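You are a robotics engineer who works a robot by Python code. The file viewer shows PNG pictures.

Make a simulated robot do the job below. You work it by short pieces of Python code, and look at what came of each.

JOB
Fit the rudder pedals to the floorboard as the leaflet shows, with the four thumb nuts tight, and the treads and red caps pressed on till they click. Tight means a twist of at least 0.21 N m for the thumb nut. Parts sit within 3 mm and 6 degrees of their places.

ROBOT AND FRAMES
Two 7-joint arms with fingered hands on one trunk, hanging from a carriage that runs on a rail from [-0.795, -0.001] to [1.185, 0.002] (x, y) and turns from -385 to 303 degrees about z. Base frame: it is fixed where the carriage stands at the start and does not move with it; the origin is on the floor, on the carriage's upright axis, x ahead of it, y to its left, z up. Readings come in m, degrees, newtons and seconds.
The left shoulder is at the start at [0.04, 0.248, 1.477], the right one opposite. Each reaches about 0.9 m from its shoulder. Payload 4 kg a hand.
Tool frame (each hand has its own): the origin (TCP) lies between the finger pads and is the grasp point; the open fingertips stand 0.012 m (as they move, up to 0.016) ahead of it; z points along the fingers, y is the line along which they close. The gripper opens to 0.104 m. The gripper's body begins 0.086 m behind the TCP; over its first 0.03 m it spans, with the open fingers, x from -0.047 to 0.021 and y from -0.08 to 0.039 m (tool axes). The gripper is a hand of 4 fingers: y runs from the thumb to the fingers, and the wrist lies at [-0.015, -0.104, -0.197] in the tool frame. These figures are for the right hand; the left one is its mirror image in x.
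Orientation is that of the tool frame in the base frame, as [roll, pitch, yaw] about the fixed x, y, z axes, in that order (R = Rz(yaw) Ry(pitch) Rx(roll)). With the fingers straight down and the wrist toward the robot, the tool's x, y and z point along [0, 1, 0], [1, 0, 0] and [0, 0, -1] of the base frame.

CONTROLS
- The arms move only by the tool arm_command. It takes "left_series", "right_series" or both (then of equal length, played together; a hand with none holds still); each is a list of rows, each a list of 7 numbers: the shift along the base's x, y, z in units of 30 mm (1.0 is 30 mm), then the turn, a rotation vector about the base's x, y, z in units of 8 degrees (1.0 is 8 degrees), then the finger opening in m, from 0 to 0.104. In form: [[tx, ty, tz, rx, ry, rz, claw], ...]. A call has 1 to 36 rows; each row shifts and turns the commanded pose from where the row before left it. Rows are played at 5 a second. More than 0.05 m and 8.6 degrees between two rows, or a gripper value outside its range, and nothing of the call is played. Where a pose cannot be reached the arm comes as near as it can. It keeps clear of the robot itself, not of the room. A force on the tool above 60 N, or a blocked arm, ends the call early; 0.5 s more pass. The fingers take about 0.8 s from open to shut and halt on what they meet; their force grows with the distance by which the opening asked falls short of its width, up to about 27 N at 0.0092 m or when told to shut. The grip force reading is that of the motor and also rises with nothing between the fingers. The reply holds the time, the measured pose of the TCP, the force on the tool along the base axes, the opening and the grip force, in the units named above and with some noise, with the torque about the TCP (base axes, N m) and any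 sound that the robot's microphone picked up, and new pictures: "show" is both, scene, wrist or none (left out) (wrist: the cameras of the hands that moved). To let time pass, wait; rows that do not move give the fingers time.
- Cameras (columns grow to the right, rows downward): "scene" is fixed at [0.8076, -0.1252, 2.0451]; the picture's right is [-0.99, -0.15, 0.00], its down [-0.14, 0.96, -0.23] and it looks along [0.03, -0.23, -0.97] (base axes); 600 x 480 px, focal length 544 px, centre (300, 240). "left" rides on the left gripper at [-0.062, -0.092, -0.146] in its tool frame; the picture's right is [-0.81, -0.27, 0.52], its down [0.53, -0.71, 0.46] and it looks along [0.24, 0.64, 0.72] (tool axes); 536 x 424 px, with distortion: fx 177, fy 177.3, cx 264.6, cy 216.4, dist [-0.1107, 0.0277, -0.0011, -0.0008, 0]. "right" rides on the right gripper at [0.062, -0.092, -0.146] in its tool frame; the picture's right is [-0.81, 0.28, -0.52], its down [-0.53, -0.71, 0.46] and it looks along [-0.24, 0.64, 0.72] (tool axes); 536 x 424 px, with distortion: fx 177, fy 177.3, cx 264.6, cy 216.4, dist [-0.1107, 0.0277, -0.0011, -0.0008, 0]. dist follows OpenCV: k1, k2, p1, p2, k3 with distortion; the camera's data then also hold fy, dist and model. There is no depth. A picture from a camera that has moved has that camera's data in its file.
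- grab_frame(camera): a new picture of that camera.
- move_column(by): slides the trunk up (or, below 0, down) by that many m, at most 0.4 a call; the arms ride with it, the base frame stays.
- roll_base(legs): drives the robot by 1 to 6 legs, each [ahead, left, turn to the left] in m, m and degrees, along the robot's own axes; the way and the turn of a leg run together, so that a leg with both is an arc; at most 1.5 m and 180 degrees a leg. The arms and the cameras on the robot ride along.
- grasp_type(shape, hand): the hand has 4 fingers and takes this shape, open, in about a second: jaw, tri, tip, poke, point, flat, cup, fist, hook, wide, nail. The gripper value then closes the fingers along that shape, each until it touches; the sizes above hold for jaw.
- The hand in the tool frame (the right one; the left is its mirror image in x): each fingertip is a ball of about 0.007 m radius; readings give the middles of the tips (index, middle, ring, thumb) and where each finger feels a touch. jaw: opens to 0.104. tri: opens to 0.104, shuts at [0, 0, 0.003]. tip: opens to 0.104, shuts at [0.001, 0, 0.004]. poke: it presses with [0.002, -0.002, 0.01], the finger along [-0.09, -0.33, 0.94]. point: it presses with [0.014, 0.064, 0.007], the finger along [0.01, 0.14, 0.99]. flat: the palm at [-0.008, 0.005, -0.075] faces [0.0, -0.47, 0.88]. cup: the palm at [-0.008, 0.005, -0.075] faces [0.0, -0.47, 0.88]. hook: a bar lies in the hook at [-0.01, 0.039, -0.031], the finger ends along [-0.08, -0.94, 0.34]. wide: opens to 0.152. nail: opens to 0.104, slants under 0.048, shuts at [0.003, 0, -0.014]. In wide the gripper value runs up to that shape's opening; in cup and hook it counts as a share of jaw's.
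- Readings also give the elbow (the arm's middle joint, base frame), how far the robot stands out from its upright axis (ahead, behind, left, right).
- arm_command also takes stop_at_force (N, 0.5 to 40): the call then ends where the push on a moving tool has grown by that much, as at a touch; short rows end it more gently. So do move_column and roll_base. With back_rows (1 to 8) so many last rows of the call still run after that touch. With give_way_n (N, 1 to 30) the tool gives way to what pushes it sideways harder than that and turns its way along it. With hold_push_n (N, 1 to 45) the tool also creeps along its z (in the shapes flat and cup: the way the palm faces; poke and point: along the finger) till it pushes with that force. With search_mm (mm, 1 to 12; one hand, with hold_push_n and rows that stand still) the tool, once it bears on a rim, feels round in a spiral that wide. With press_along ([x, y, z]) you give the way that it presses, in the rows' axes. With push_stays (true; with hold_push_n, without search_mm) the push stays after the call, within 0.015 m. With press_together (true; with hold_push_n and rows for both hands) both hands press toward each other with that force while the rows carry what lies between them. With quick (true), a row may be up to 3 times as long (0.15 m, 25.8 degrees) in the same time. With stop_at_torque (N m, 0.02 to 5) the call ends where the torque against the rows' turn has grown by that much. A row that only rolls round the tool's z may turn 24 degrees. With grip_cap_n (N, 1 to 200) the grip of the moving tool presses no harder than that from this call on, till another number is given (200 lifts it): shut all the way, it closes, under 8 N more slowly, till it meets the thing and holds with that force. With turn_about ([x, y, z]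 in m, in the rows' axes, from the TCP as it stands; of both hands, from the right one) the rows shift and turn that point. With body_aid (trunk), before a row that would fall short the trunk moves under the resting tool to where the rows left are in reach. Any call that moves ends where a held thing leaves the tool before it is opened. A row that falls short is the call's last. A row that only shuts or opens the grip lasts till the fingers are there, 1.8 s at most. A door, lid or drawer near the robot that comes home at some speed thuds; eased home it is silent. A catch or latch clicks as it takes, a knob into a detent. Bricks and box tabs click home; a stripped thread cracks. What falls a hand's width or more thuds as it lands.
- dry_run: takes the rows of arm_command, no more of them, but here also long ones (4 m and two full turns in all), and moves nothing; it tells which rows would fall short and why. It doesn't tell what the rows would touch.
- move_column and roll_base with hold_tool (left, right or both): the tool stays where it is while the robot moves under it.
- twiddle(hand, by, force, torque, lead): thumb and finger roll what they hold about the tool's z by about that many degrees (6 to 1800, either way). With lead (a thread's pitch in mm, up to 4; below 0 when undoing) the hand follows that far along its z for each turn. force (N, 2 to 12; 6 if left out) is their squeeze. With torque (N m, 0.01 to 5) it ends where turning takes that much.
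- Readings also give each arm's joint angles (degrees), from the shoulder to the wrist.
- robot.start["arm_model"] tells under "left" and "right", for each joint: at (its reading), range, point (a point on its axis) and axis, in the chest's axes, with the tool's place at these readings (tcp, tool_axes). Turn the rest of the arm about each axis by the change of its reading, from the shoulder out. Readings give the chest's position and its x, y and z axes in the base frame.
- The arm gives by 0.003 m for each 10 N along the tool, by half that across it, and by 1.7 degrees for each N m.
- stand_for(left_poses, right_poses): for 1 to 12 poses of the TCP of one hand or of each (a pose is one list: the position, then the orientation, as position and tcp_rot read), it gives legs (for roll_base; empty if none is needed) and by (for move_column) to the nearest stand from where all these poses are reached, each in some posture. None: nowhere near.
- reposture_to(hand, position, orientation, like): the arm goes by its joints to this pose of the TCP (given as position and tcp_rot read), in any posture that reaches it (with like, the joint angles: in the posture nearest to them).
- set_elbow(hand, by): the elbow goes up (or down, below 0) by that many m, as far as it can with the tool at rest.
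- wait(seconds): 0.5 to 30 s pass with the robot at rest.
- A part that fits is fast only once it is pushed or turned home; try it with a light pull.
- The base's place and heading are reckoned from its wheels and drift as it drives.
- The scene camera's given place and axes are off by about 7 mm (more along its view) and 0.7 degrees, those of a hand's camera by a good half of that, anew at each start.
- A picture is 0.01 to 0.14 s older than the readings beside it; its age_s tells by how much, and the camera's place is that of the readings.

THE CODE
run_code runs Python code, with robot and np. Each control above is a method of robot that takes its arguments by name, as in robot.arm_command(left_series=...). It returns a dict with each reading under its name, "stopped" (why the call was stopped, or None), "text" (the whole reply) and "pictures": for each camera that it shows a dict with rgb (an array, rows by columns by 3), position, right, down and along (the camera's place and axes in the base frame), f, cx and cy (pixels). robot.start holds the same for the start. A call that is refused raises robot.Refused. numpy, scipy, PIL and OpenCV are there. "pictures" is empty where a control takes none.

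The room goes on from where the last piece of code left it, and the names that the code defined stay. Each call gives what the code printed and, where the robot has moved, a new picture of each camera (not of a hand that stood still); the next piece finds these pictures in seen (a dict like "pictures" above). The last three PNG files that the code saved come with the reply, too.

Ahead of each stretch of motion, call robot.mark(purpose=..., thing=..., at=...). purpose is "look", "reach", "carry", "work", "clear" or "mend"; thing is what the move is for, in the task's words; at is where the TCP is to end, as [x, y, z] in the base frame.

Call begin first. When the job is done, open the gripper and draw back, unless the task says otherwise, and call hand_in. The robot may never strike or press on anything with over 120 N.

Request:
begin()

```text
The code runs in /workdir/runs/start0.
time: 0.0
left_position: [0.4571, -0.0455, 1.1798]
left_tcp_rot: [-180.0, 0.0, 90.0]
left_force: [-0.4, 0.9, -0.1]
left_torque: [0.01, 0.01, 0.02]
left_opening: 0.1036
left_gripper_force: 0.0
left_shape: jaw
left_fingertips: [[-0.0058, 0.058, 0.0029], [0.0107, 0.0593, 0.0051], [0.0279, 0.0602, -0.0001], [0.0006, -0.0588, 0.0017]]
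left_joint angles: [31.7, 5.2, -54.6, 111.7, -1.3, -104.4, 54.5]
left_elbow: [0.2286, 0.2528, 1.2073]
right_position: [0.2859, -0.436, 1.1649]
right_tcp_rot: [179.9, 0.0, 90.0]
right_force: [-0.8, 0.3, 0.1]
right_torque: [0.01, 0.02, -0.02]
right_opening: 0.1036
right_gripper_force: 0.1
right_shape: jaw
right_fingertips: [[0.0054, 0.058, 0.0028], [-0.0106, 0.0585, 0.0042], [-0.0281, 0.059, 0.0002], [0.0002, -0.0597, 0.002]]
right_joint angles: [-47.2, 24.7, 47.4, 143.2, 53.2, -71.8, -4.0]
right_elbow: [-0.1535, -0.4064, 1.2675]
trunk travel left (down, up): [-0.599, 0.164]
robot x, y, heading: [-0.0001, 0.0014, 0.2]
stands out: [0.533, 0.23, 0.329, 0.503]
chest position: [0.0003, -0.0003, 1.4764]
chest axes: [[1.0, 0.0, 0.0], [0.0, 1.0, 0.0], [0.0, 0.0, 1.0]]
at 0 s; pictures: scene, right, left
```

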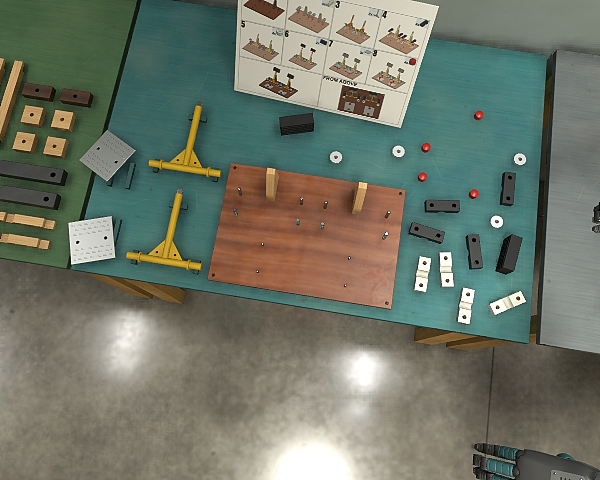

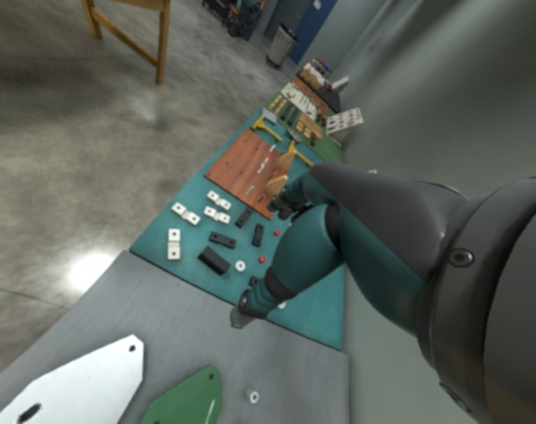

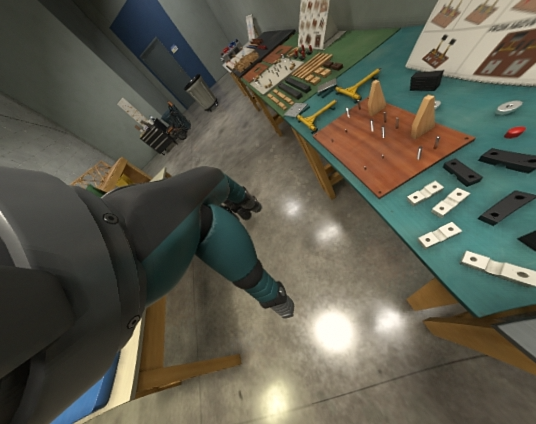

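```python
from PIL import Image
import cv2, json
print(robot.start.keys())
P=robot.start['pictures']
for k,v in P.items():
    print(k,{a:(b if a!='rgb' else b.shape) for a,b in v.items()})
print(json.dumps(robot.start['arm_model']))
def zoom(img,x0,y0,x1,y1,s,name):
    im=Image.fromarray(np.asarray(img).astype(np.uint8)).crop((x0,y0,x1,y1)).resize((int((x1-x0)*s),int((y1-y0)*s)),Image.BICUBIC)
    im.save(name)
fr=[]
for i in range(12):
    r=robot.grab_frame(camera='scene')
    fr.append(r['pictures']['scene']['rgb'].astype(float))
S0=np.mean(fr,0)
print(np.std(fr,0).mean())
zoom(S0,225,0,445,135,6,'a.png')
zoom(S0,60,90,420,320,4,'b.png')
zoom(S0,380,100,550,335,5,'c.png')
```

```text
dict_keys(['stopped', 'text', 'time', 'left_position', 'left_tcp_rot', 'left_force', 'left_torque', 'left_opening', 'left_gripper_force', 'left_shape', 'left_fingertips', 'left_joint angles', 'left_elbow', 'right_position', 'right_tcp_rot', 'right_force', 'right_torque', 'right_opening', 'right_gripper_force', 'right_shape', 'right_fingertips', 'right_joint angles', 'right_elbow', 'trunk travel left (down, up)', 'robot x, y, heading', 'stands out', 'chest position', 'chest axes', 'pictures', 'arm_model'])
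scene {'position': array([ 0.8076, -0.1252,  2.0451]), 'right': array([-0.9889, -0.1487,  0.    ]), 'down': array([-0.1447,  0.9622, -0.2306]), 'along': array([ 0.0343, -0.228 , -0.9731]), 'f': 543.5, 'cx': 300.0, 'cy': 240.0, 'age_s': 0.092, 'rgb': (480, 600, 3)}
right {'position': array([ 0.1937, -0.3751,  1.311 ]), 'right': array([ 0.2742, -0.8105,  0.5177]), 'down': array([-0.7133, -0.5324, -0.4557]), 'along': array([ 0.645 , -0.2442, -0.7241]), 'f': 177.0, 'cx': 264.6, 'cy': 216.4, 'fy': 177.3, 'dist': array([-0.1107,  0.0277, -0.0011, -0.0008,  0.    ]), 'model': 'radial', 'age_s': 0.026, 'rgb': (424, 536, 3)}
left {'position': array([ 0.366 , -0.1084,  1.325 ]), 'right': array([-0.2741, -0.8107, -0.5174]), 'down': array([-0.7132,  0.5322, -0.4562]), 'along': array([ 0.6452,  0.2439, -0.7241]), 'f': 177.0, 'cx': 264.6, 'cy': 216.4, 'fy': 177.3, 'dist': array([-0.1107,  0.0277, -0.0011, -0.0008,  0.    ]), 'model': 'radial', 'age_s': 0.034, 'rgb': (424, 536, 3)}
{"left": {"at": [31.74, 5.22, -54.64, 111.65, -1.33, -104.37, 54.47], "range": [[-66.0, 170.0], [-23.0, 147.0], [-147.0, 147.0], [2.0, 144.0], [-164.0, 164.0], [-115.0, 115.0], [-172.0, 172.0]], "point": [[0.04, 0.1765, 0.0], [0.04, 0.2483, 0.0], [0.091, 0.2571, -0.0824], [0.2263, 0.2528, -0.2674], [0.2811, 0.1575, -0.2285], [0.3529, -0.0309, -0.1001], [0.386, -0.0309, -0.1441]], "axis": [[0.0, -1.0, 0.0], [0.8505, 0.0, 0.526], [-0.5239, -0.0909, 0.8469], [-0.6659, -0.5764, -0.4737], [-0.3005, 0.7884, -0.5368], [-0.6499, -0.5812, -0.4898], [-0.6018, -0.0002, 0.7987]], "slides": [false, false, false, false, false, false, false], "tcp": [0.4574, -0.0459, -0.2974], "tool_axes": [[-0.0002, 1.0, 0.0001], [1.0, 0.0002, -0.0001], [-0.0001, 0.0001, -1.0]]}, "right": {"at": [-47.22, 24.72, 47.37, 143.18, 53.18, -71.82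, -3.97], "range": [[-66.0, 170.0], [-23.0, 147.0], [-147.0, 147.0], [2.0, 144.0], [-164.0, 164.0], [-115.0, 115.0], [-172.0, 172.0]], "point": [[0.04, -0.1765, 0.0], [0.04, -0.2483, 0.0], [-0.0249, -0.289, -0.06], [-0.1553, -0.4045, -0.209], [-0.0444, -0.4361, -0.1914], [0.1814, -0.4518, -0.1146], [0.2145, -0.4518, -0.1585]], "axis": [[0.0, -1.0, 0.0], [-0.6791, 0.0, 0.734], [-0.6668, -0.4181, -0.6169], [-0.2918, -0.6152, 0.7324], [0.9447, -0.0658, 0.3212], [-0.0552, -0.9976, -0.0418], [0.6018, 0.0001, -0.7986]], "slides": [false, false, false, false, false, false, false], "tcp": [0.2859, -0.4368, -0.3118], "tool_axes": [[-0.0001, 1.0, 0.0], [1.0, 0.0001, 0.0], [0.0, 0.0, -1.0]]}}
0.7416071148483679
at 0 s; pictures: a.png, b.png, c.png
```

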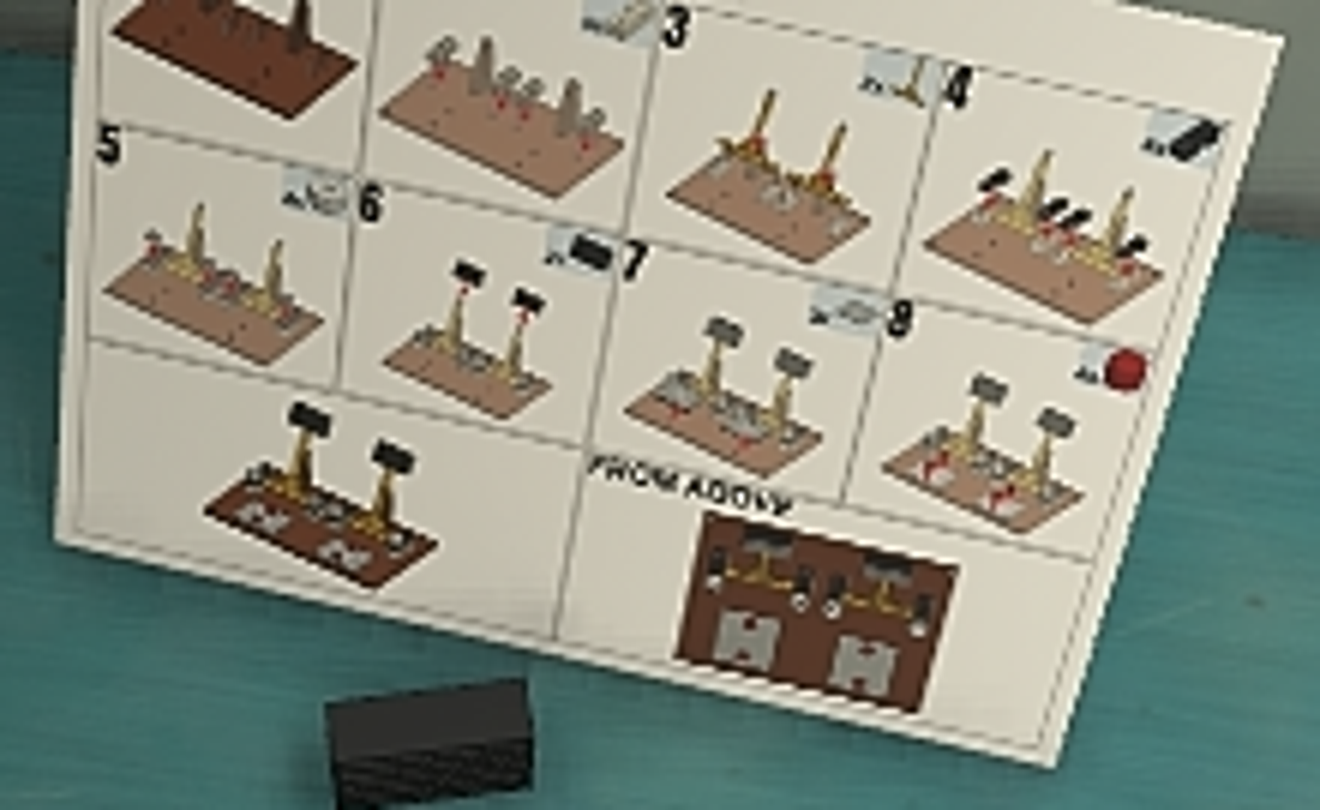

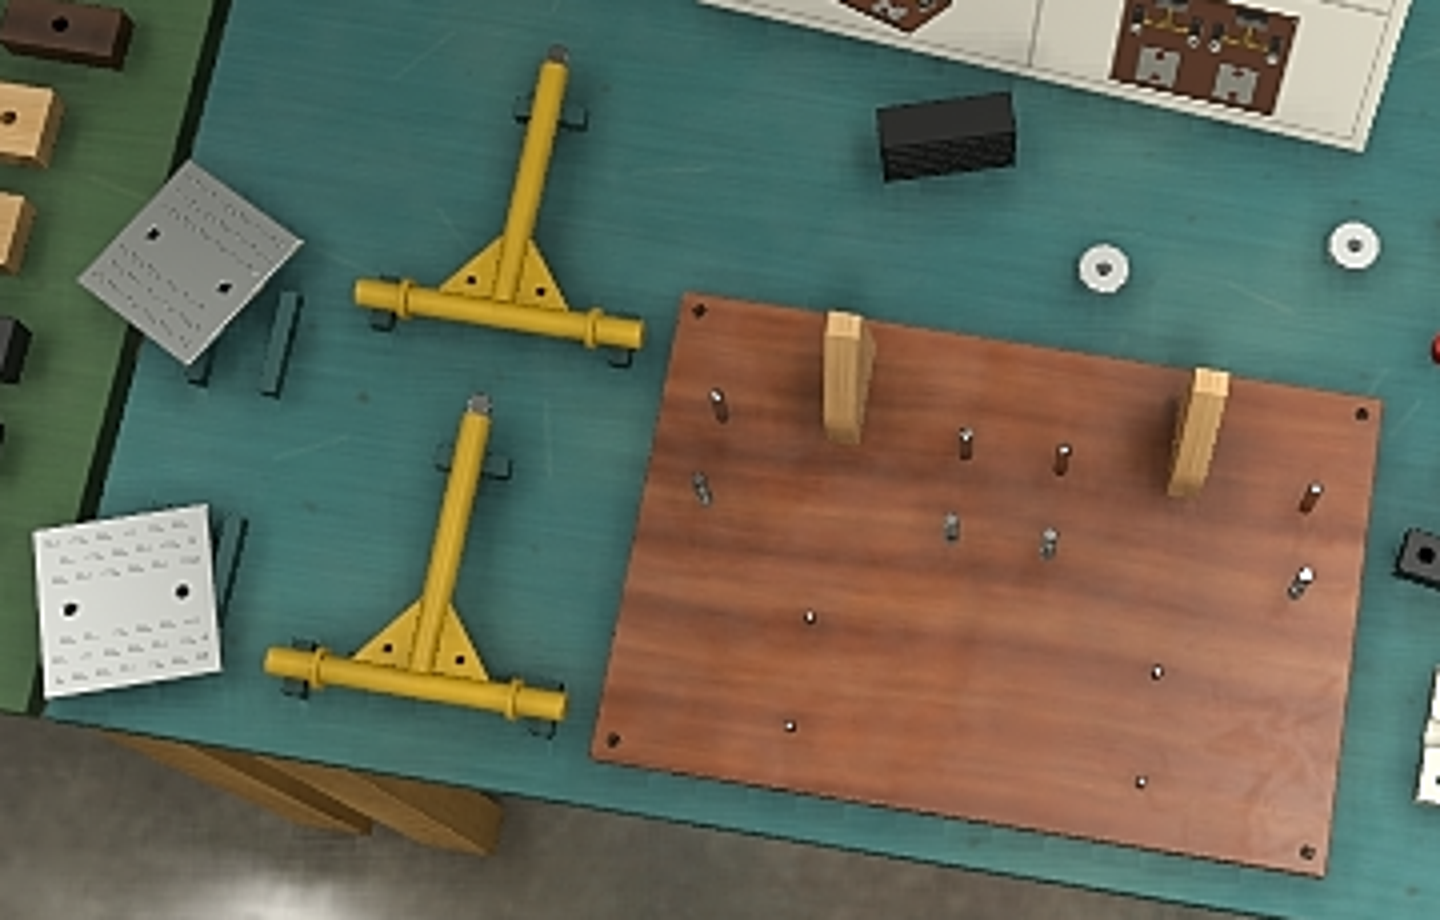

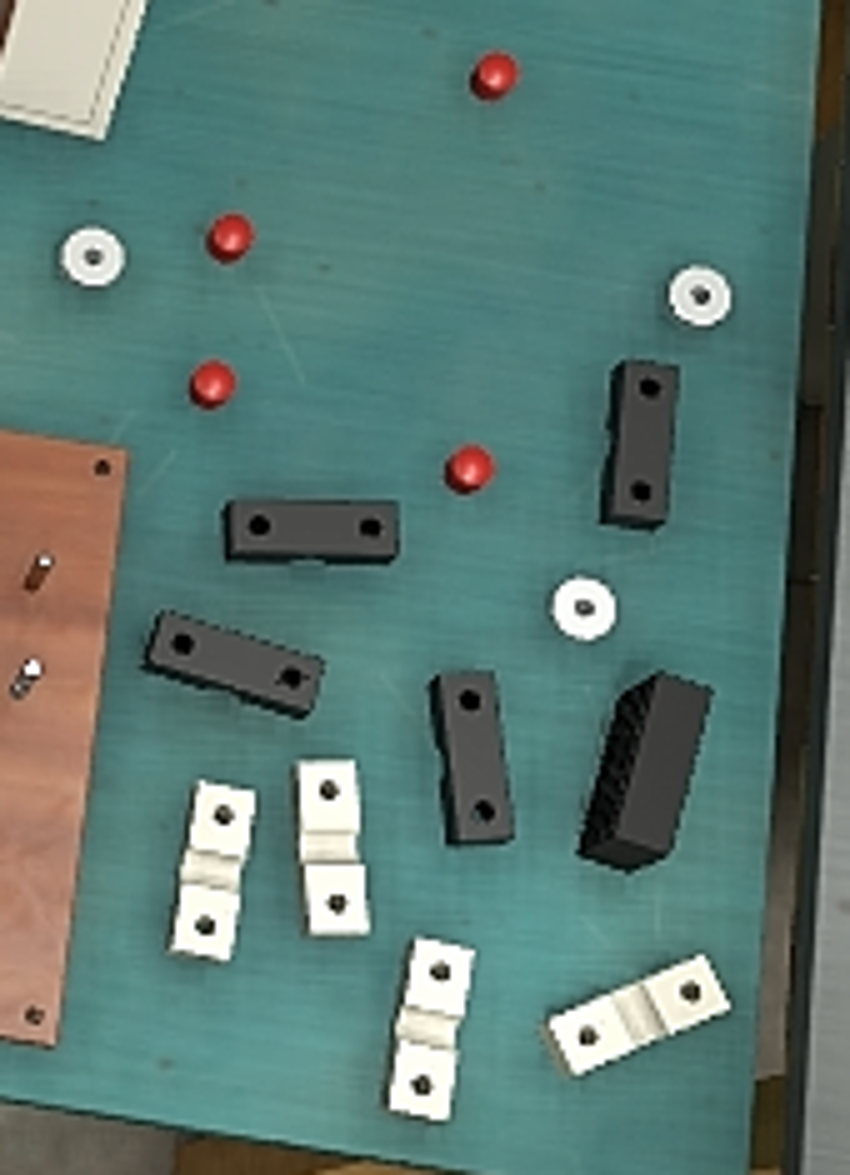

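```python
def avg(cam,n=10):
    fr=[]
    for i in range(n):
        r=robot.grab_frame(camera=cam)
        p=r['pictures'][cam]
        fr.append(p['rgb'].astype(float))
    p=dict(p); p['rgb']=np.mean(fr,0)
    return p
L0=avg('left'); R0=avg('right'); SC0=avg('scene',20)
zoom(L0['rgb'],270,0,536,200,5,'a.png')
zoom(R0['rgb'],140,90,340,300,6,'b.png')
zoom(SC0['rgb'],55,115,165,280,8,'c.png')
```

```text
at 0 s; pictures: a.png, b.png, c.png
```

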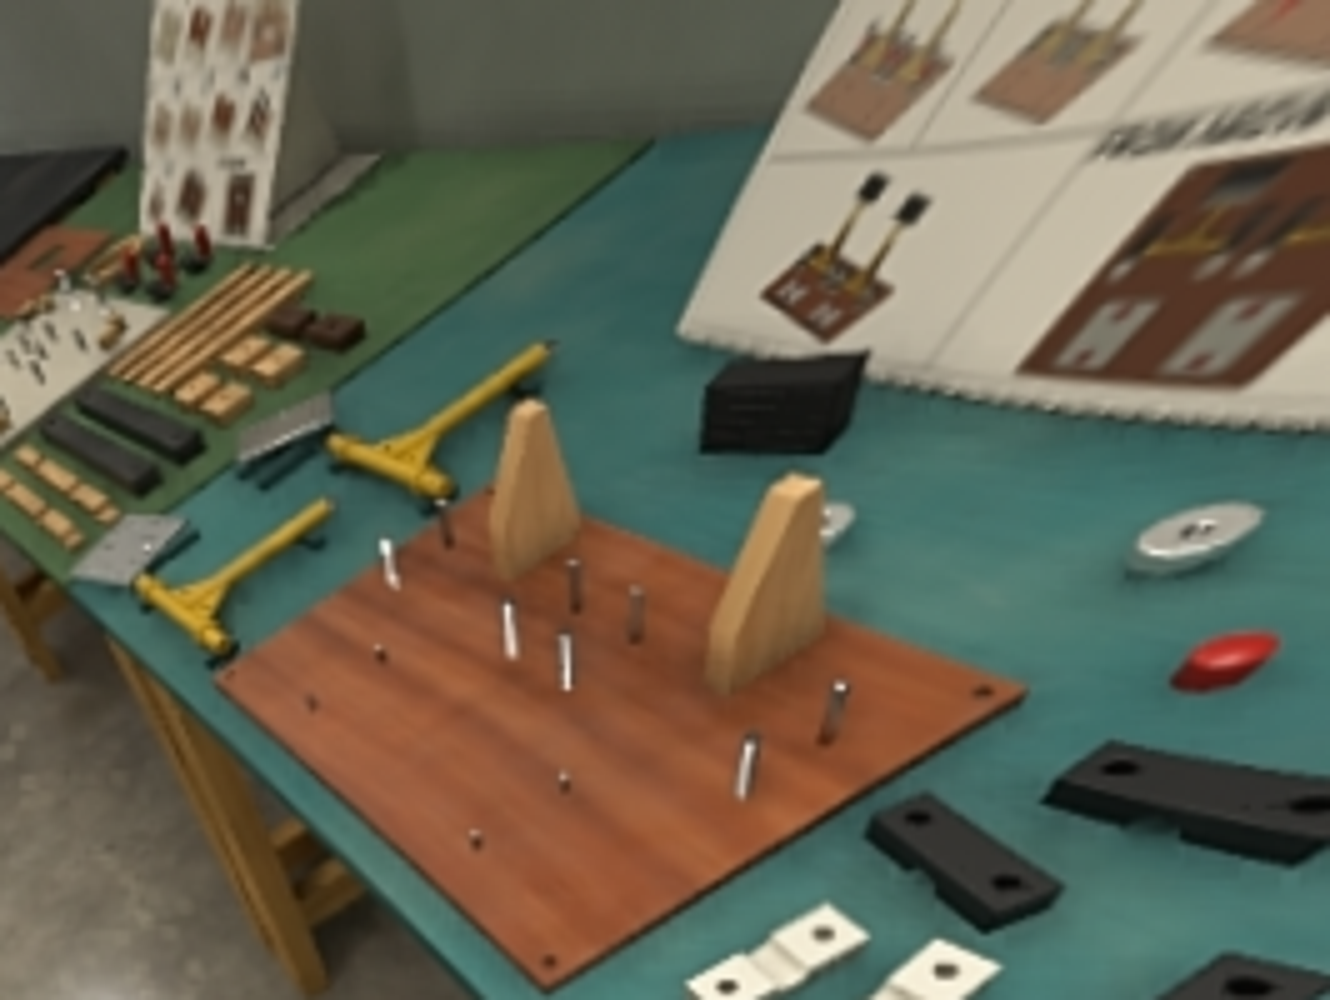

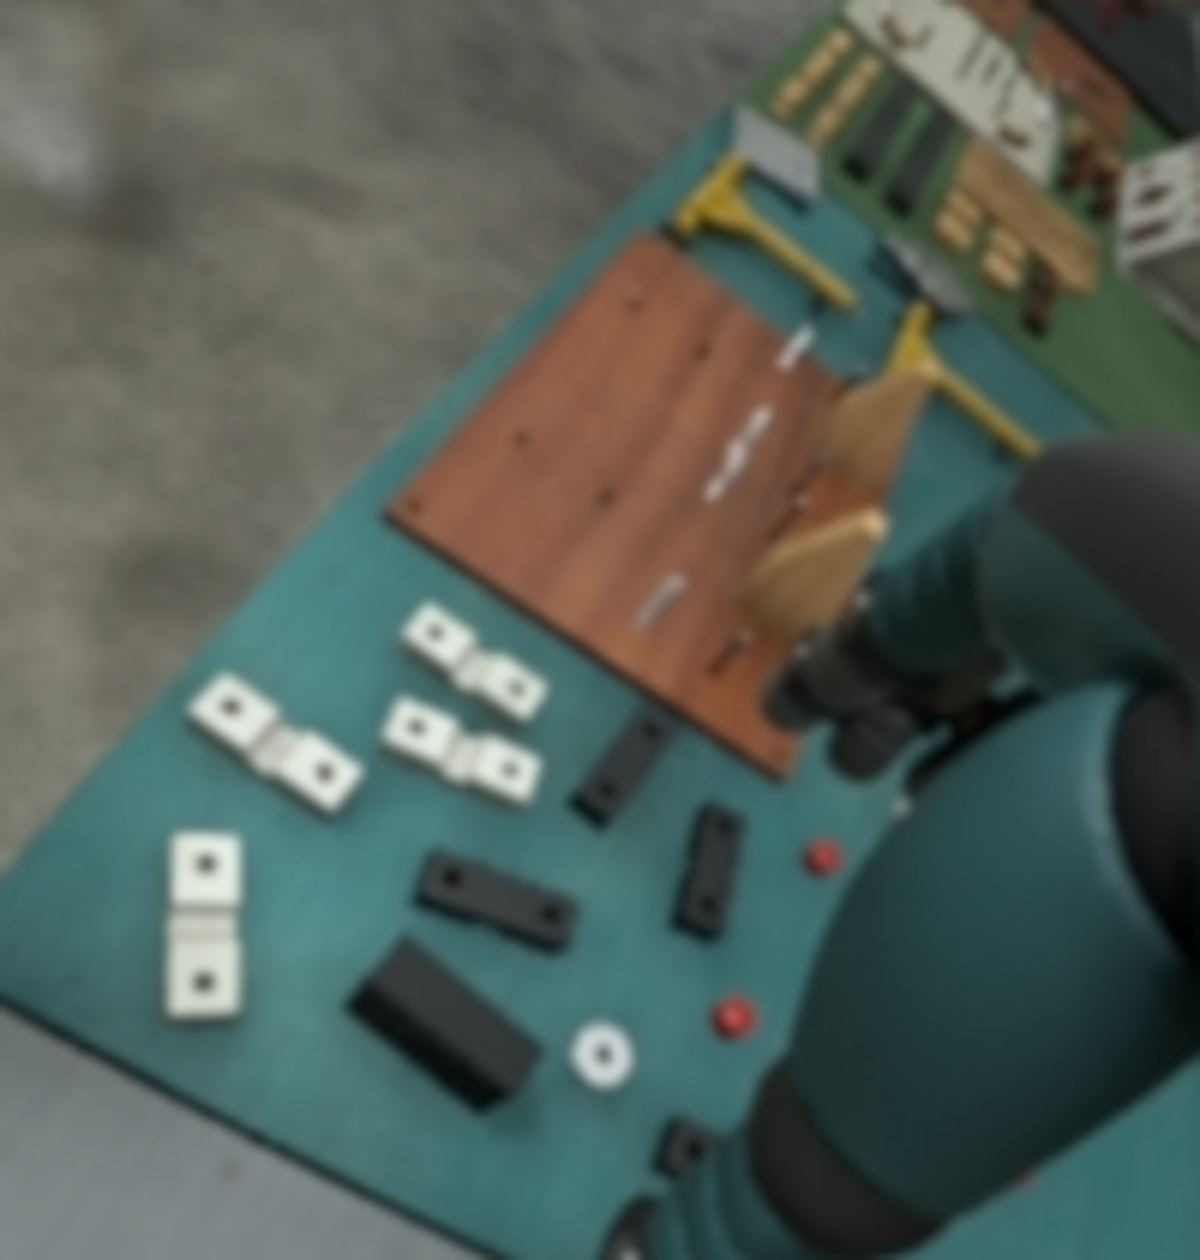

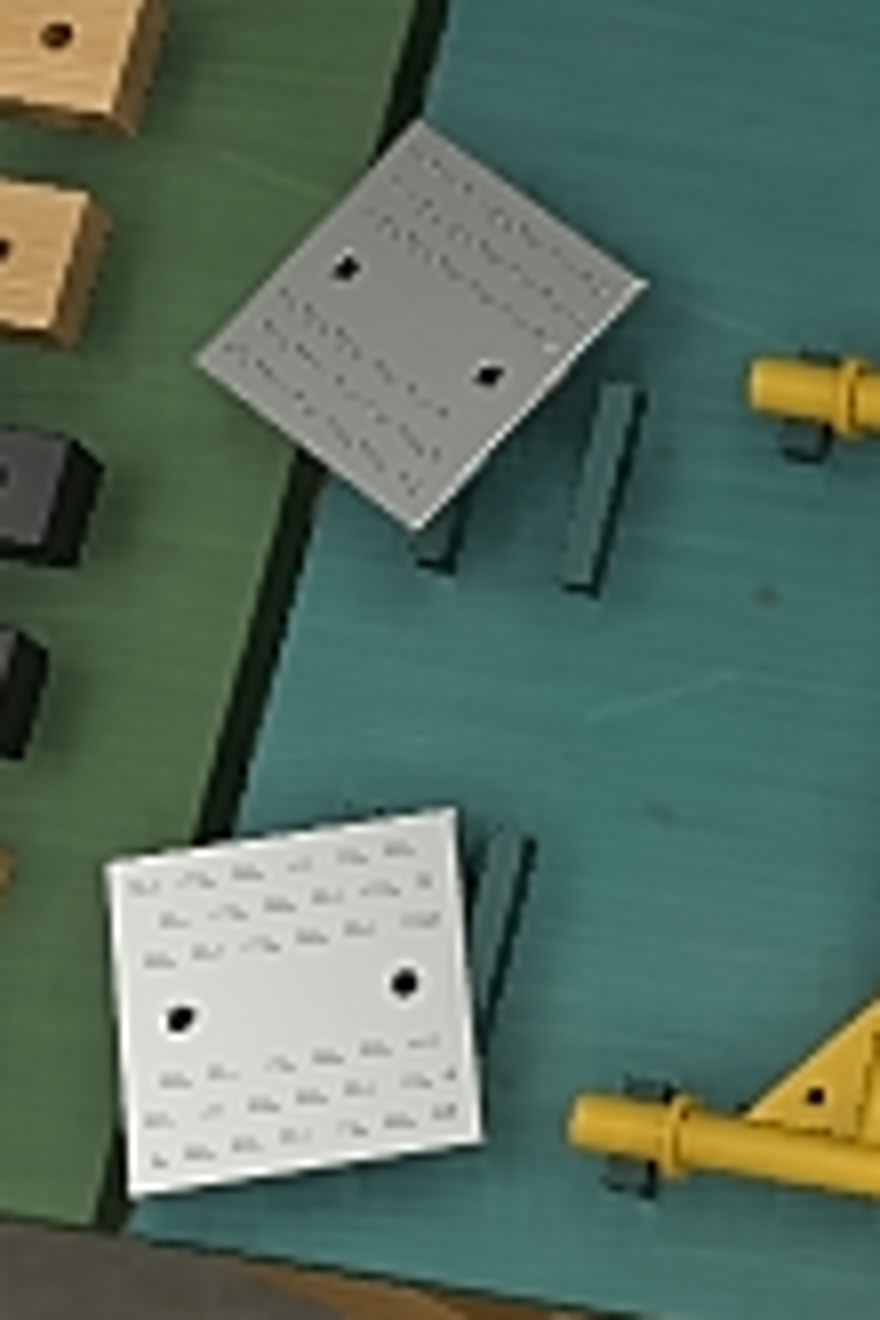

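```python
from scipy.spatial.transform import Rotation as Rot
from scipy.optimize import least_squares
np.set_printoptions(precision=4,suppress=True,linewidth=160)
def camR(p): return np.array([p['right'],p['down'],p['along']],float).T
def ray(p,uv):
    u,v=uv
    if 'dist' in p:
        K=np.array([[p['f'],0,p['cx']],[0,p['fy'],p['cy']],[0,0,1]])
        xy=cv2.undistortPointsIter(np.array([[[u,v]]],float),K,np.array(p['dist'],float),None,None,(cv2.TERM_CRITERIA_COUNT|cv2.TERM_CRITERIA_EPS,100,1e-10))[0,0]
    else:
        xy=np.array([(u-p['cx'])/p['f'],(v-p['cy'])/p['f']])
    d=camR(p)@np.array([xy[0],xy[1],1.0])
    return np.array(p['position'],float),d/np.linalg.norm(d)
def proj(p,X):
    X=np.atleast_2d(np.array(X,float))
    c=(X-np.array(p['position']))@camR(p)
    x=c[:,0]/c[:,2]; y=c[:,1]/c[:,2]
    if 'dist' in p:
        k1,k2,p1,p2,k3=p['dist']; r2=x*x+y*y
        rad=1+k1*r2+k2*r2*r2+k3*r2**3
        xd=x*rad+2*p1*x*y+p2*(r2+2*x*x); yd=y*rad+p1*(r2+2*y*y)+2*p2*x*y
        out=np.stack([p['f']*xd+p['cx'],p['fy']*yd+p['cy']],1)
    else:
        out=np.stack([p['f']*x+p['cx'],p['f']*y+p['cy']],1)
    return out if len(out)>1 else out[0]
def tri(obs):
    A=np.zeros((3,3)); b=np.zeros(3)
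    for p,uv in obs:
        o,d=ray(p,uv); M=np.eye(3)-np.outer(d,d); A+=M; b+=M@o
    X=np.linalg.solve(A,b)
    return X,[np.round(proj(p,X)-np.array(uv),1) for p,uv in obs]
def onz(p,uv,z):
    o,d=ray(p,uv); return o+d*(z-o[2])/d[2]
sb=lambda x,y:(60+x/4,90+y/4)
sc=lambda x,y:(380+x/5,100+y/5)
la=lambda x,y:(270+x/5,y/5)
rb=lambda x,y:(140+x/6,90+y/6)
pts={'TR':[(SC0,sb(1361,413)),(L0,la(983,691)),(R0,rb(778,755))],
'BR':[(SC0,sb(1307,852)),(L0,la(548,961)),(R0,rb(413,505))],
'BL':[(SC0,sb(612,740)),(L0,la(230,675))],
'TL':[(SC0,sb(699,310)),(L0,la(488,492))],
'pinR1':[(SC0,sb(1157,671)),(L0,la(564,776)),(R0,rb(606,494))],
'pinR2':[(SC0,sb(1141,781)),(L0,la(475,835)),(R0,rb(521,437))],
'pinL1':[(SC0,sb(810,616)),(L0,la(379,650)),(R0,rb(702,349))],
'pinL2':[(SC0,sb(790,725)),(L0,la(311,698)),(R0,rb(634,298))],
's4f':[(SC0,sb(1305,574)),(L0,la(752,737)),(R0,rb(677,580))],
's4b':[(SC0,sb(1316,489)),(L0,la(841,687)),(R0,rb(745,637))],
's3f':[(SC0,sb(1050,536)),(L0,la(565,634))],
's3b':[(SC0,sb(1064,449)),(L0,la(637,590))],
's2f':[(SC0,sb(951,520)),(L0,la(509,603))],
's2b':[(SC0,sb(966,434)),(L0,la(574,563))],
's1f':[(SC0,sb(699,481)),(L0,la(386,542))],
's1b':[(SC0,sb(716,396)),(L0,la(443,503))],
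'stopR':[(SC0,sb(1211,381)),(L0,la(797,483)),(R0,rb(876,522))],
'stopL':[(SC0,sb(845,326)),(L0,la(531,408))],
'nut2':[(SC0,sc(93,256)),(L0,la(1197,530))],
'red':[(SC0,sc(213,383)),(L0,la(1227,657)),(R0,rb(824,857))],
'w1a':[(SC0,sc(224,815)),(L0,la(823,933)),(R0,rb(516,688))],
'w1b':[(SC0,sc(205,925)),(L0,la(726,986)),(R0,rb(436,633))],
'w4a':[(SC0,sc(691,991)),(R0,rb(204,982))],
'w4b':[(SC0,sc(588,1036)),(R0,rb(206,863))],
'b1a':[(SC0,sc(182,643)),(L0,la(917,818)),(R0,rb(652,730))],
'b1b':[(SC0,sc(291,677)),(L0,la(1006,882)),(R0,rb(605,789))],
}
for k,o in pts.items(): print(k,*tri(o))
```

```text
TR [ 0.6358 -0.5543  0.8351] [array([-0.2,  0.1]), array([0.3, 0.5]), array([ 0.2, -0.2])]
BR [ 0.6362 -0.292   0.839 ] [array([0.8, 1.2]), array([-0.8,  0. ]), array([1.1, 0.6])]
BL [ 1.0327 -0.2971  0.834 ] [array([-0.4,  1.1]), array([ 0.5, -0.3])]
TL [ 1.0302 -0.5536  0.8381] [array([-1.2,  2. ]), array([ 1.3, -0.8])]
pinR1 [ 0.7334 -0.3797  0.8468] [array([0.2, 1. ]), array([-0.3,  0.4]), array([0.9, 0.2])]
pinR2 [ 0.7337 -0.3161  0.8454] [array([0.4, 1.4]), array([-0.3,  0.4]), array([1.1, 0.3])]
pinL1 [ 0.9315 -0.379   0.8501] [array([-0.1,  2. ]), array([ 0. , -0.6]), array([0.5, 0.5])]
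pinL2 [ 0.9313 -0.3163  0.8503] [array([0.3, 1.9]), array([-0.4, -0.5]), array([0.6, 0.8])]
s4f [ 0.6621 -0.4394  0.8817] [array([0.2, 0.6]), array([-0.3, -0.5]), array([0.1, 0.4])]
s4b [ 0.6614 -0.4918  0.876 ] [array([-0. ,  0.1]), array([ 0. , -0.4]), array([-0.2,  0.1])]
s3f [ 0.8052 -0.4412  0.8781] [array([-0.3,  0.5]), array([ 0.4, -0.2])]
s3b [ 0.8046 -0.493   0.8754] [array([-0.3,  0.5]), array([ 0.4, -0.2])]
s2f [ 0.861  -0.4424  0.8766] [array([-0.3,  0.5]), array([ 0.3, -0.2])]
s2b [ 0.8607 -0.4935  0.8737] [array([-0.5,  0.7]), array([ 0.6, -0.3])]
s1f [ 1.0047 -0.4431  0.8736] [array([-0.6,  1.1]), array([ 0.7, -0.4])]
s1b [ 1.004  -0.4943  0.8734] [array([-0.5,  0.9]), array([ 0.6, -0.4])]
stopR [ 0.7325 -0.519   0.9504] [array([-0.1,  0.2]), array([ 0.2, -0.5]), array([-0.2,  0.2])]
stopL [ 0.9302 -0.5206  0.9476] [array([-0.4,  0.6]), array([ 0.5, -0.3])]
nut2 [ 0.652  -0.6545  0.8424] [array([-0.3,  0.3]), array([ 0.7, -0.3])]
red [ 0.588  -0.6052  0.8328] [array([-0.2, -0.4]), array([1. , 0.5]), array([-0.1, -0.5])]
w1a [ 0.563  -0.3956  0.842 ] [array([0.4, 0.4]), array([-0.7,  0.7]), array([ 0.9, -0. ])]
w1b [ 0.5661 -0.3443  0.841 ] [array([0.6, 0.6]), array([-0.7,  0.6]), array([1.1, 0.1])]
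w4a [ 0.3459 -0.3476  0.8295] [array([0.3, 1.2]), array([1.1, 0.2])]
w4b [ 0.3914 -0.3197  0.8332] [array([0.4, 1.4]), array([1.2, 0.2])]
b1a [ 0.5905 -0.4732  0.8413] [array([0.1, 0.1]), array([-0.2,  0.3]), array([ 0.3, -0.1])]
b1b [ 0.5391 -0.465   0.8402] [array([0.2, 0.1]), array([-0.6,  1. ]), array([ 0.8, -0.3])]
at 0 s; pictures: none, as the robot has not moved
```

```python
import pickle
pickle.dump({'SC0':SC0,'L0':L0,'R0':R0},open('start.pkl','wb'))
AM=robot.start['arm_model']
def fk(hand,q,full=False):
    m=AM[hand]; R=np.eye(3); t=np.zeros(3); pts=[]; axs=[]
    for i in range(7):
        a=np.array(m['axis'][i]); a=a/np.linalg.norm(a); p=np.array(m['point'][i])
        pts.append(R@p+t); axs.append(R@a)
        Ri=Rot.from_rotvec(a*np.radians(q[i]-m['at'][i])).as_matrix()
        t=R@(p-Ri@p)+t; R=R@Ri
    P=R@np.array(m['tcp'])+t; Rt=R@np.array(m['tool_axes']).T
    return (P,Rt,np.array(pts),np.array(axs)) if full else (P,Rt)
def ik(hand,P,R,q0,stand,wq=0.002):
    # stand=(x,heading,chest z)
    Rc=Rot.from_euler('z',stand[1],degrees=True).as_matrix(); c=np.array([stand[0],0,stand[2]])
    Pl=Rc.T@(np.array(P)-c); Rl=Rc.T@R
    rg=np.array(AM[hand]['range']); q=np.clip(np.array(q0,float),rg[:,0]+2,rg[:,1]-2)
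    mid=rg.mean(1); half=(rg[:,1]-rg[:,0])/2
    for it in range(150):
        p,r,pts,axs=fk(hand,q,True)
        e=np.r_[Pl-p,0.2*Rot.from_matrix(Rl@r.T).as_rotvec()]
        J=np.r_[np.cross(axs,p-pts).T,0.2*axs.T]
        Jp=J.T@np.linalg.inv(J@J.T+1e-4*np.eye(6))
        s=(q-mid)/half
        dq=Jp@e+(np.eye(7)-Jp@J)@(-0.15*s**5)*(it<120)
        n=np.abs(dq).max()
        if n>0.25: dq*=0.25/n
        q=np.clip(q+np.degrees(dq),rg[:,0]+1,rg[:,1]-1)
        if n<2e-4 : break
    return q,np.linalg.norm(e),Rc@pts[3]+c
def Rdown(yaw): return Rot.from_euler('xyz',[180,0,yaw],degrees=True).as_matrix()
def Rx(a): return Rot.from_euler('x',a,degrees=True).as_matrix()
def Ry(a): return Rot.from_euler('y',a,degrees=True).as_matrix()
def Rz(a): return Rot.from_euler('z',a,degrees=True).as_matrix()
def ang(a,b): d=b-a; return np.degrees(np.arctan2(d[1],d[0]))
raw={'w1':[sc(224,815),sc(205,925)],'w2':[sc(329,790),sc(337,903)],'w3':[sc(440,971),sc(422,1085)],'w4':[sc(691,991),sc(588,1036)],
'b1':[sc(182,643),sc(291,677)],'b2':[sc(259,525),sc(371,527)],'b3':[sc(469,700),sc(484,811)],'b4':[sc(649,387),sc(641,490)]}
for k,(a,b) in raw.items():
    A=onz(SC0,a,0.839);B=onz(SC0,b,0.839); print(k,(A+B)/2,np.linalg.norm(A-B).round(4),ang(A,B).round(1))
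for k,a in {'n1':sb(1104,268),'n2':sc(93,256),'n3':sc(584,607),'n4':sc(700,295),'r1':sc(213,383),'r2':sc(230,237),'r3':sc(470,468),'r4':sc(494,75)}.items(): print(k,onz(SC0,a,0.835))
for k,a in {'pA l':sb(357,291),'pA r':sb(643,334),'pA tip':sb(559,47),'pB l':sb(266,660),'pB r':sb(565,706),'pB tip':sb(481,396),'h1a':sb(153,234),'h1b':sb(224,288),'h2a':sb(70,609),'h2b':sb(182,591)}.items(): print(k,onz(SC0,a,0.845))
for k,a in {'t1':sb(946,118),'t2':sc(663,765)}.items(): print(k,onz(SC0,a,0.865))
for k,a in {'leafBL':(234,90),'leafBR':(401,128),'tabFR':(530,343),'tabFL':(70,268),'tabBR':(547,55)}.items(): print(k,onz(SC0,a,0.826))
print(np.array(AM['right']['tool_axes']), fk('right',AM['right']['at']))
print(robot.stand_for(right_poses=[[0.33,-0.68,0.835,180,0,0],[0.42,-0.77,0.835,180,0,0],[1.0,-0.467,0.85,180,0,0],[0.37,-0.33,0.835,180,0,-30]],left_poses=[[1.3,-0.53,0.84,180,0,0],[0.733,-0.35,0.84,180,0,0]])['text'])
```

```text
w1 [ 0.5653 -0.3713  0.839 ] 0.0513 86.0
w2 [ 0.5136 -0.39    0.839 ] 0.0516 99.0
w3 [ 0.4635 -0.3149  0.839 ] 0.0518 85.7
w4 [ 0.3724 -0.335   0.839 ] 0.0515 31.4
b1 [ 0.5649 -0.4697  0.839 ] 0.0516 170.4
b2 [ 0.535  -0.5389  0.839 ] 0.0518 -172.5
b3 [ 0.4529 -0.4415  0.839 ] 0.0516 101.9
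b4 [ 0.3864 -0.6045  0.839 ] 0.0512 89.3
n1 [ 0.7959 -0.6217  0.835 ]
n2 [ 0.6505 -0.6584  0.835 ]
n3 [ 0.4079 -0.5198  0.835 ]
n4 [ 0.3636 -0.6816  0.835 ]
r1 [ 0.5878 -0.6032  0.835 ]
r2 [ 0.5869 -0.6778  0.835 ]
r3 [ 0.465  -0.5793  0.835 ]
r4 [ 0.4686 -0.7805  0.835 ]
pA l [ 1.2277 -0.5381  0.845 ]
pA r [ 1.0568 -0.5368  0.845 ]
pA tip [ 1.1403 -0.7096  0.845 ]
pB l [ 1.2315 -0.3139  0.845 ]
pB r [ 1.0599 -0.313   0.845 ]
pB tip [ 1.1428 -0.4853  0.845 ]
h1a [ 1.3545 -0.5552  0.845 ]
h1b [ 1.3053 -0.5283  0.845 ]
h2a [ 1.3479 -0.3262  0.845 ]
h2b [ 1.2876 -0.3459  0.845 ]
t1 [ 0.9007 -0.6889  0.865 ]
t2 [ 0.3783 -0.4425  0.865 ]
leafBL [ 1.0681 -0.7626  0.826 ]
leafBR [ 0.65   -0.7231  0.826 ]
tabFR [ 0.3141 -0.2554  0.826 ]
tabFL [ 1.3588 -0.2682  0.826 ]
tabBR [ 0.309  -0.9743  0.826 ]
[[-0.0001  1.      0.    ]
 [ 1.      0.0001  0.    ]
 [ 0.      0.     -1.    ]] (array([ 0.2859, -0.4368, -0.3118]), array([[-0.0001,  1.    ,  0.    ],
       [ 1.    ,  0.0001,  0.    ],
       [ 0.    ,  0.    , -1.    ]]))
legs: None
by: None
at 0 s; pictures: scene
```

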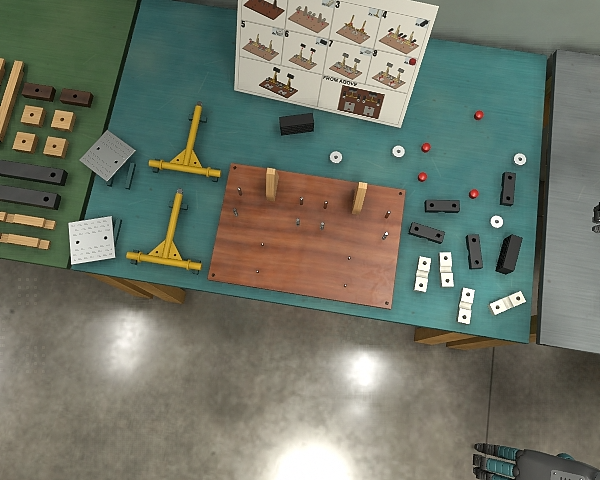

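```python
import time
seeds={'right':[[30,20,20,90,0,-60,0],[20,40,50,100,40,-70,0],[40,10,-20,70,-30,-60,30]],'left':[[30,20,-20,90,0,-60,0],[20,40,-50,100,-40,-70,0],[40,10,20,70,30,-60,-30]]}
def best(hand,P,R,stand):
    b=None
    rg=np.array(AM[hand]['range'])
    for s in seeds[hand]:
        q,e,el=ik(hand,P,R,s,stand)
        mg=np.min(np.minimum(q-rg[:,0],rg[:,1]-q))
        sc_=(e>0.002,-mg if e<=0.002 else e)
        if b is None or sc_<b[0]: b=(sc_,q,e,mg,el)
        if e<0.002 and mg>15: break
    return b[1:]
T={'R':[('w1',[0.565,-0.371,0.835],-4),('w4',[0.372,-0.335,0.835],-59),('b1',[0.565,-0.47,0.835],80),('b2',[0.535,-0.539,0.835],-82),('b4',[0.386,-0.605,0.835],0),('n4',[0.364,-0.682,0.835],-20),('r4',[0.469,-0.78,0.835],-10),('s1',[1.004,-0.467,0.9],0),('s1l',[1.004,-0.467,0.845],0),('n1',[0.796,-0.622,0.835],20),('s4',[0.661,-0.467,0.9],0),('pinL2',[0.931,-0.316,0.85],45),('pinR2',[0.733,-0.316,0.85],20)],
'L':[('h1',[1.33,-0.54,0.84],0),('h2',[1.32,-0.335,0.84],0),('pA',[1.14,-0.6,0.845],-90),('pB',[1.14,-0.38,0.845],-90),('hR',[0.733,-0.35,0.84],-45),('t1',[0.9,-0.69,0.85],-10)]}
t=time.time()
for stand in [(0.75,-90,1.3),(0.82,-90,1.3),(0.82,-90,1.2),(0.75,-90,1.2),(0.75,-90,1.4)]:
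    out=[]
    for h,hand in (('R','right'),('L','left')):
        for n,P,y in T[h]:
            q,e,mg,el=best(hand,P,Rdown(y),stand)
            out.append(f"{n}:{'X%.0f'%(e*1000) if e>0.002 else '%.0f'%mg}")
    print(stand,' '.join(out))
print(time.time()-t)
```

```text
(0.75, -90, 1.3) w1:16 w4:17 b1:50 b2:14 b4:47 n4:41 r4:X11 s1:2 s1l:X25 n1:28 s4:27 pinL2:26 pinR2:18 h1:64 h2:41 pA:18 pB:44 hR:26 t1:39
(0.82, -90, 1.3) w1:16 w4:20 b1:48 b2:18 b4:49 n4:42 r4:X17 s1:15 s1l:14 n1:35 s4:23 pinL2:32 pinR2:12 h1:62 h2:30 pA:34 pB:42 hR:34 t1:34
(0.82, -90, 1.2) w1:2 w4:7 b1:42 b2:10 b4:46 n4:45 r4:33 s1:17 s1l:16 n1:39 s4:15 pinL2:21 pinR2:X17 h1:51 h2:19 pA:32 pB:31 hR:23 t1:38
(0.75, -90, 1.2) w1:3 w4:3 b1:39 b2:6 b4:44 n4:43 r4:33 s1:4 s1l:3 n1:32 s4:16 pinL2:26 pinR2:6 h1:55 h2:30 pA:27 pB:39 hR:15 t1:43
(0.75, -90, 1.4) w1:33 w4:33 b1:54 b2:21 b4:43 n4:34 r4:X50 s1:X70 s1l:X84 n1:19 s4:40 pinL2:25 pinR2:34 h1:48 h2:40 pA:X36 pB:46 hR:42 t1:32
10.334906816482544
at 0 s; pictures: none, as the robot has not moved
```

```python
print(robot.stand_for(right_poses=[[0.40,-0.6,0.835,180,0,0],[0.86,-0.467,0.85,180,0,0]],left_poses=[[1.3,-0.53,0.84,180,0,0],[0.8,-0.35,0.84,180,0,0]])['text'])
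print(robot.stand_for(right_poses=[[0.40,-0.6,0.835,180,0,0],[1.0,-0.467,0.85,180,0,0],[0.37,-0.33,0.835,180,0,-59]],left_poses=[[1.3,-0.53,0.84,180,0,0]])['text'])
for uv in [(150,300),(120,400),(150,340)]:
    print(onz(L0,uv,0.8))
```

```text
legs: [[0.8982, 0.0017, 0.0], [0.0, 0.0, -60.0]]
by: -0.3
legs: [[0.9732, 0.0018, 0.0], [0.0, 0.0, -60.0]]
by: -0.3
[0.7835 0.8379 0.8   ]
[0.409  0.9708 0.8   ]
[0.5839 0.8029 0.8   ]
at 0 s; pictures: scene
```

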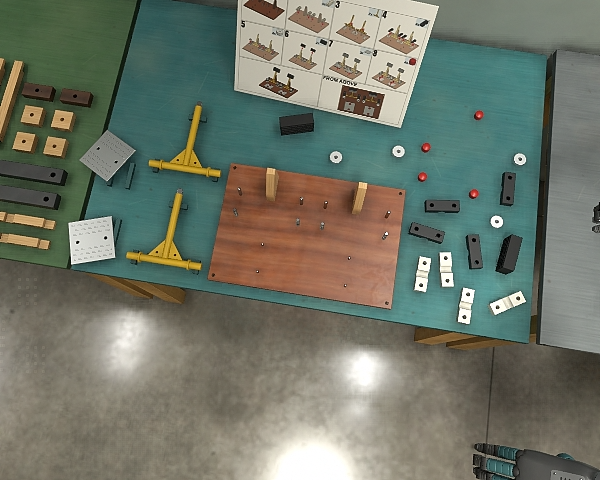

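```python
robot.mark(purpose='reach',thing='white saddle blocks (stand at the floorboard)',at=[0.384,-0.286,1.165])
r=robot.roll_base(legs=[[0.82,0,0],[0,0,-90]])
print(r['text'])
```

```text
time: 8.1
left_position: [0.7747, -0.4557, 1.1774]
left_tcp_rot: [-180.0, 0.1, -0.2]
left_force: [0.6, 0.4, 0.5]
left_torque: [0.0, -0.01, -0.01]
left_opening: 0.1036
left_gripper_force: 0.0
left_shape: jaw
left_fingertips: [[-0.0058, 0.058, 0.0029], [0.0107, 0.0593, 0.0051], [0.0279, 0.0602, -0.0001], [0.0006, -0.0588, 0.0017]]
left_joint angles: [31.8, 5.2, -54.7, 111.6, -1.3, -104.4, 54.5]
left_elbow: [1.0737, -0.2287, 1.21]
right_position: [0.3845, -0.2822, 1.165]
right_tcp_rot: [-180.0, 0.0, -0.2]
right_force: [0.0, 0.4, -0.5]
right_torque: [0.01, -0.01, -0.01]
right_opening: 0.1036
right_gripper_force: 0.1
right_shape: jaw
right_fingertips: [[0.0054, 0.058, 0.0028], [-0.0106, 0.0585, 0.0042], [-0.0281, 0.059, 0.0002], [0.0002, -0.0597, 0.002]]
right_joint angles: [-47.2, 24.7, 47.4, 143.2, 53.2, -71.8, -4.0]
right_elbow: [0.4207, 0.1578, 1.2654]
trunk travel left (down, up): [-0.599, 0.164]
robot x, y, heading: [0.8261, -0.0018, -90.2]
stands out: [0.533, 0.231, 0.329, 0.503]
chest position: [0.8233, 0.0019, 1.4767]
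chest axes: [[-0.0036, -1.0, -0.0001], [1.0, -0.0036, -0.0001], [0.0001, -0.0001, 1.0]]
at 8 s; pictures: scene, right, left
```

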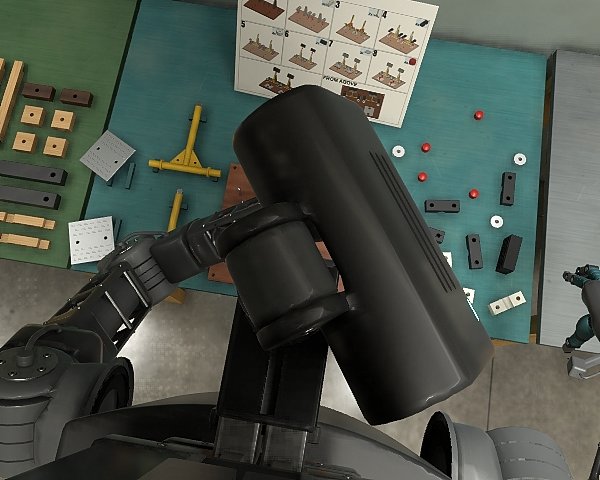

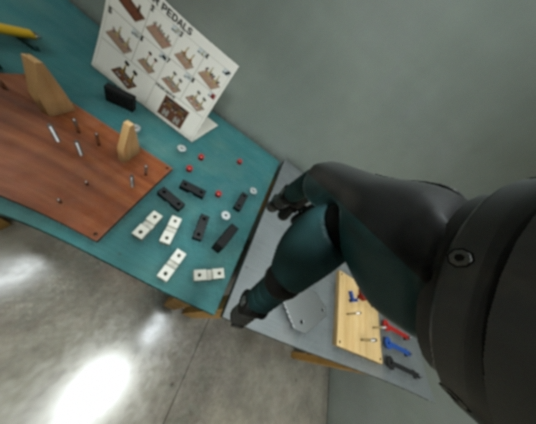

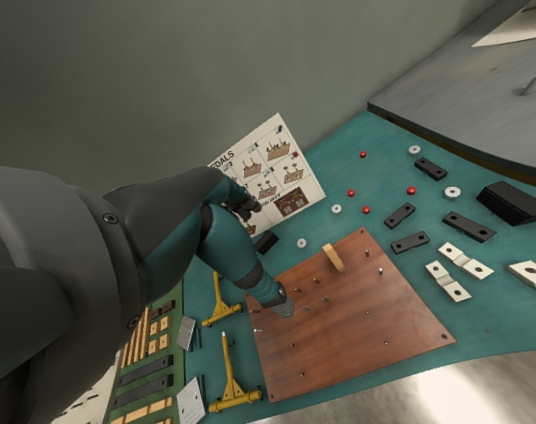

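```python
def avg(cam,n=10):
    fr=[];pos=[];Rs=[];tp=[];tr=[]
    for i in range(n):
        r=robot.grab_frame(camera=cam)
        p=r['pictures'][cam]
        fr.append(p['rgb'].astype(np.float32)); pos.append(p['position']); Rs.append(camR(p))
    p=dict(p); p['rgb']=np.mean(fr,0); p['position']=np.mean(pos,0)
    R=Rot.from_matrix(np.array(Rs)).mean().as_matrix()
    p['right'],p['down'],p['along']=R.T
    p['cam']=cam; p['spread']=np.std(pos,0)
    return p
r=robot.grab_frame(camera='left'); print(r['text'], r.keys())
L1=avg('left',16); R1=avg('right',16)
print(L1['spread'],L1['position'],R1['position'])
L0['cam']='left';R0['cam']='right';SC0['cam']='scene'
zoom(L1['rgb'],170,200,470,424,5,'a.png')
zoom(L1['rgb'],310,120,536,320,6,'b.png')
zoom(R1['rgb'],0,40,280,300,5,'c.png')
```

```text
taken dict_keys(['stopped', 'text', 'taken', 'pictures'])
[0. 0. 0.] [ 0.7149 -0.3645  1.3247] [ 0.4477 -0.1908  1.3107]
at 8 s; pictures: a.png, b.png, c.png
```

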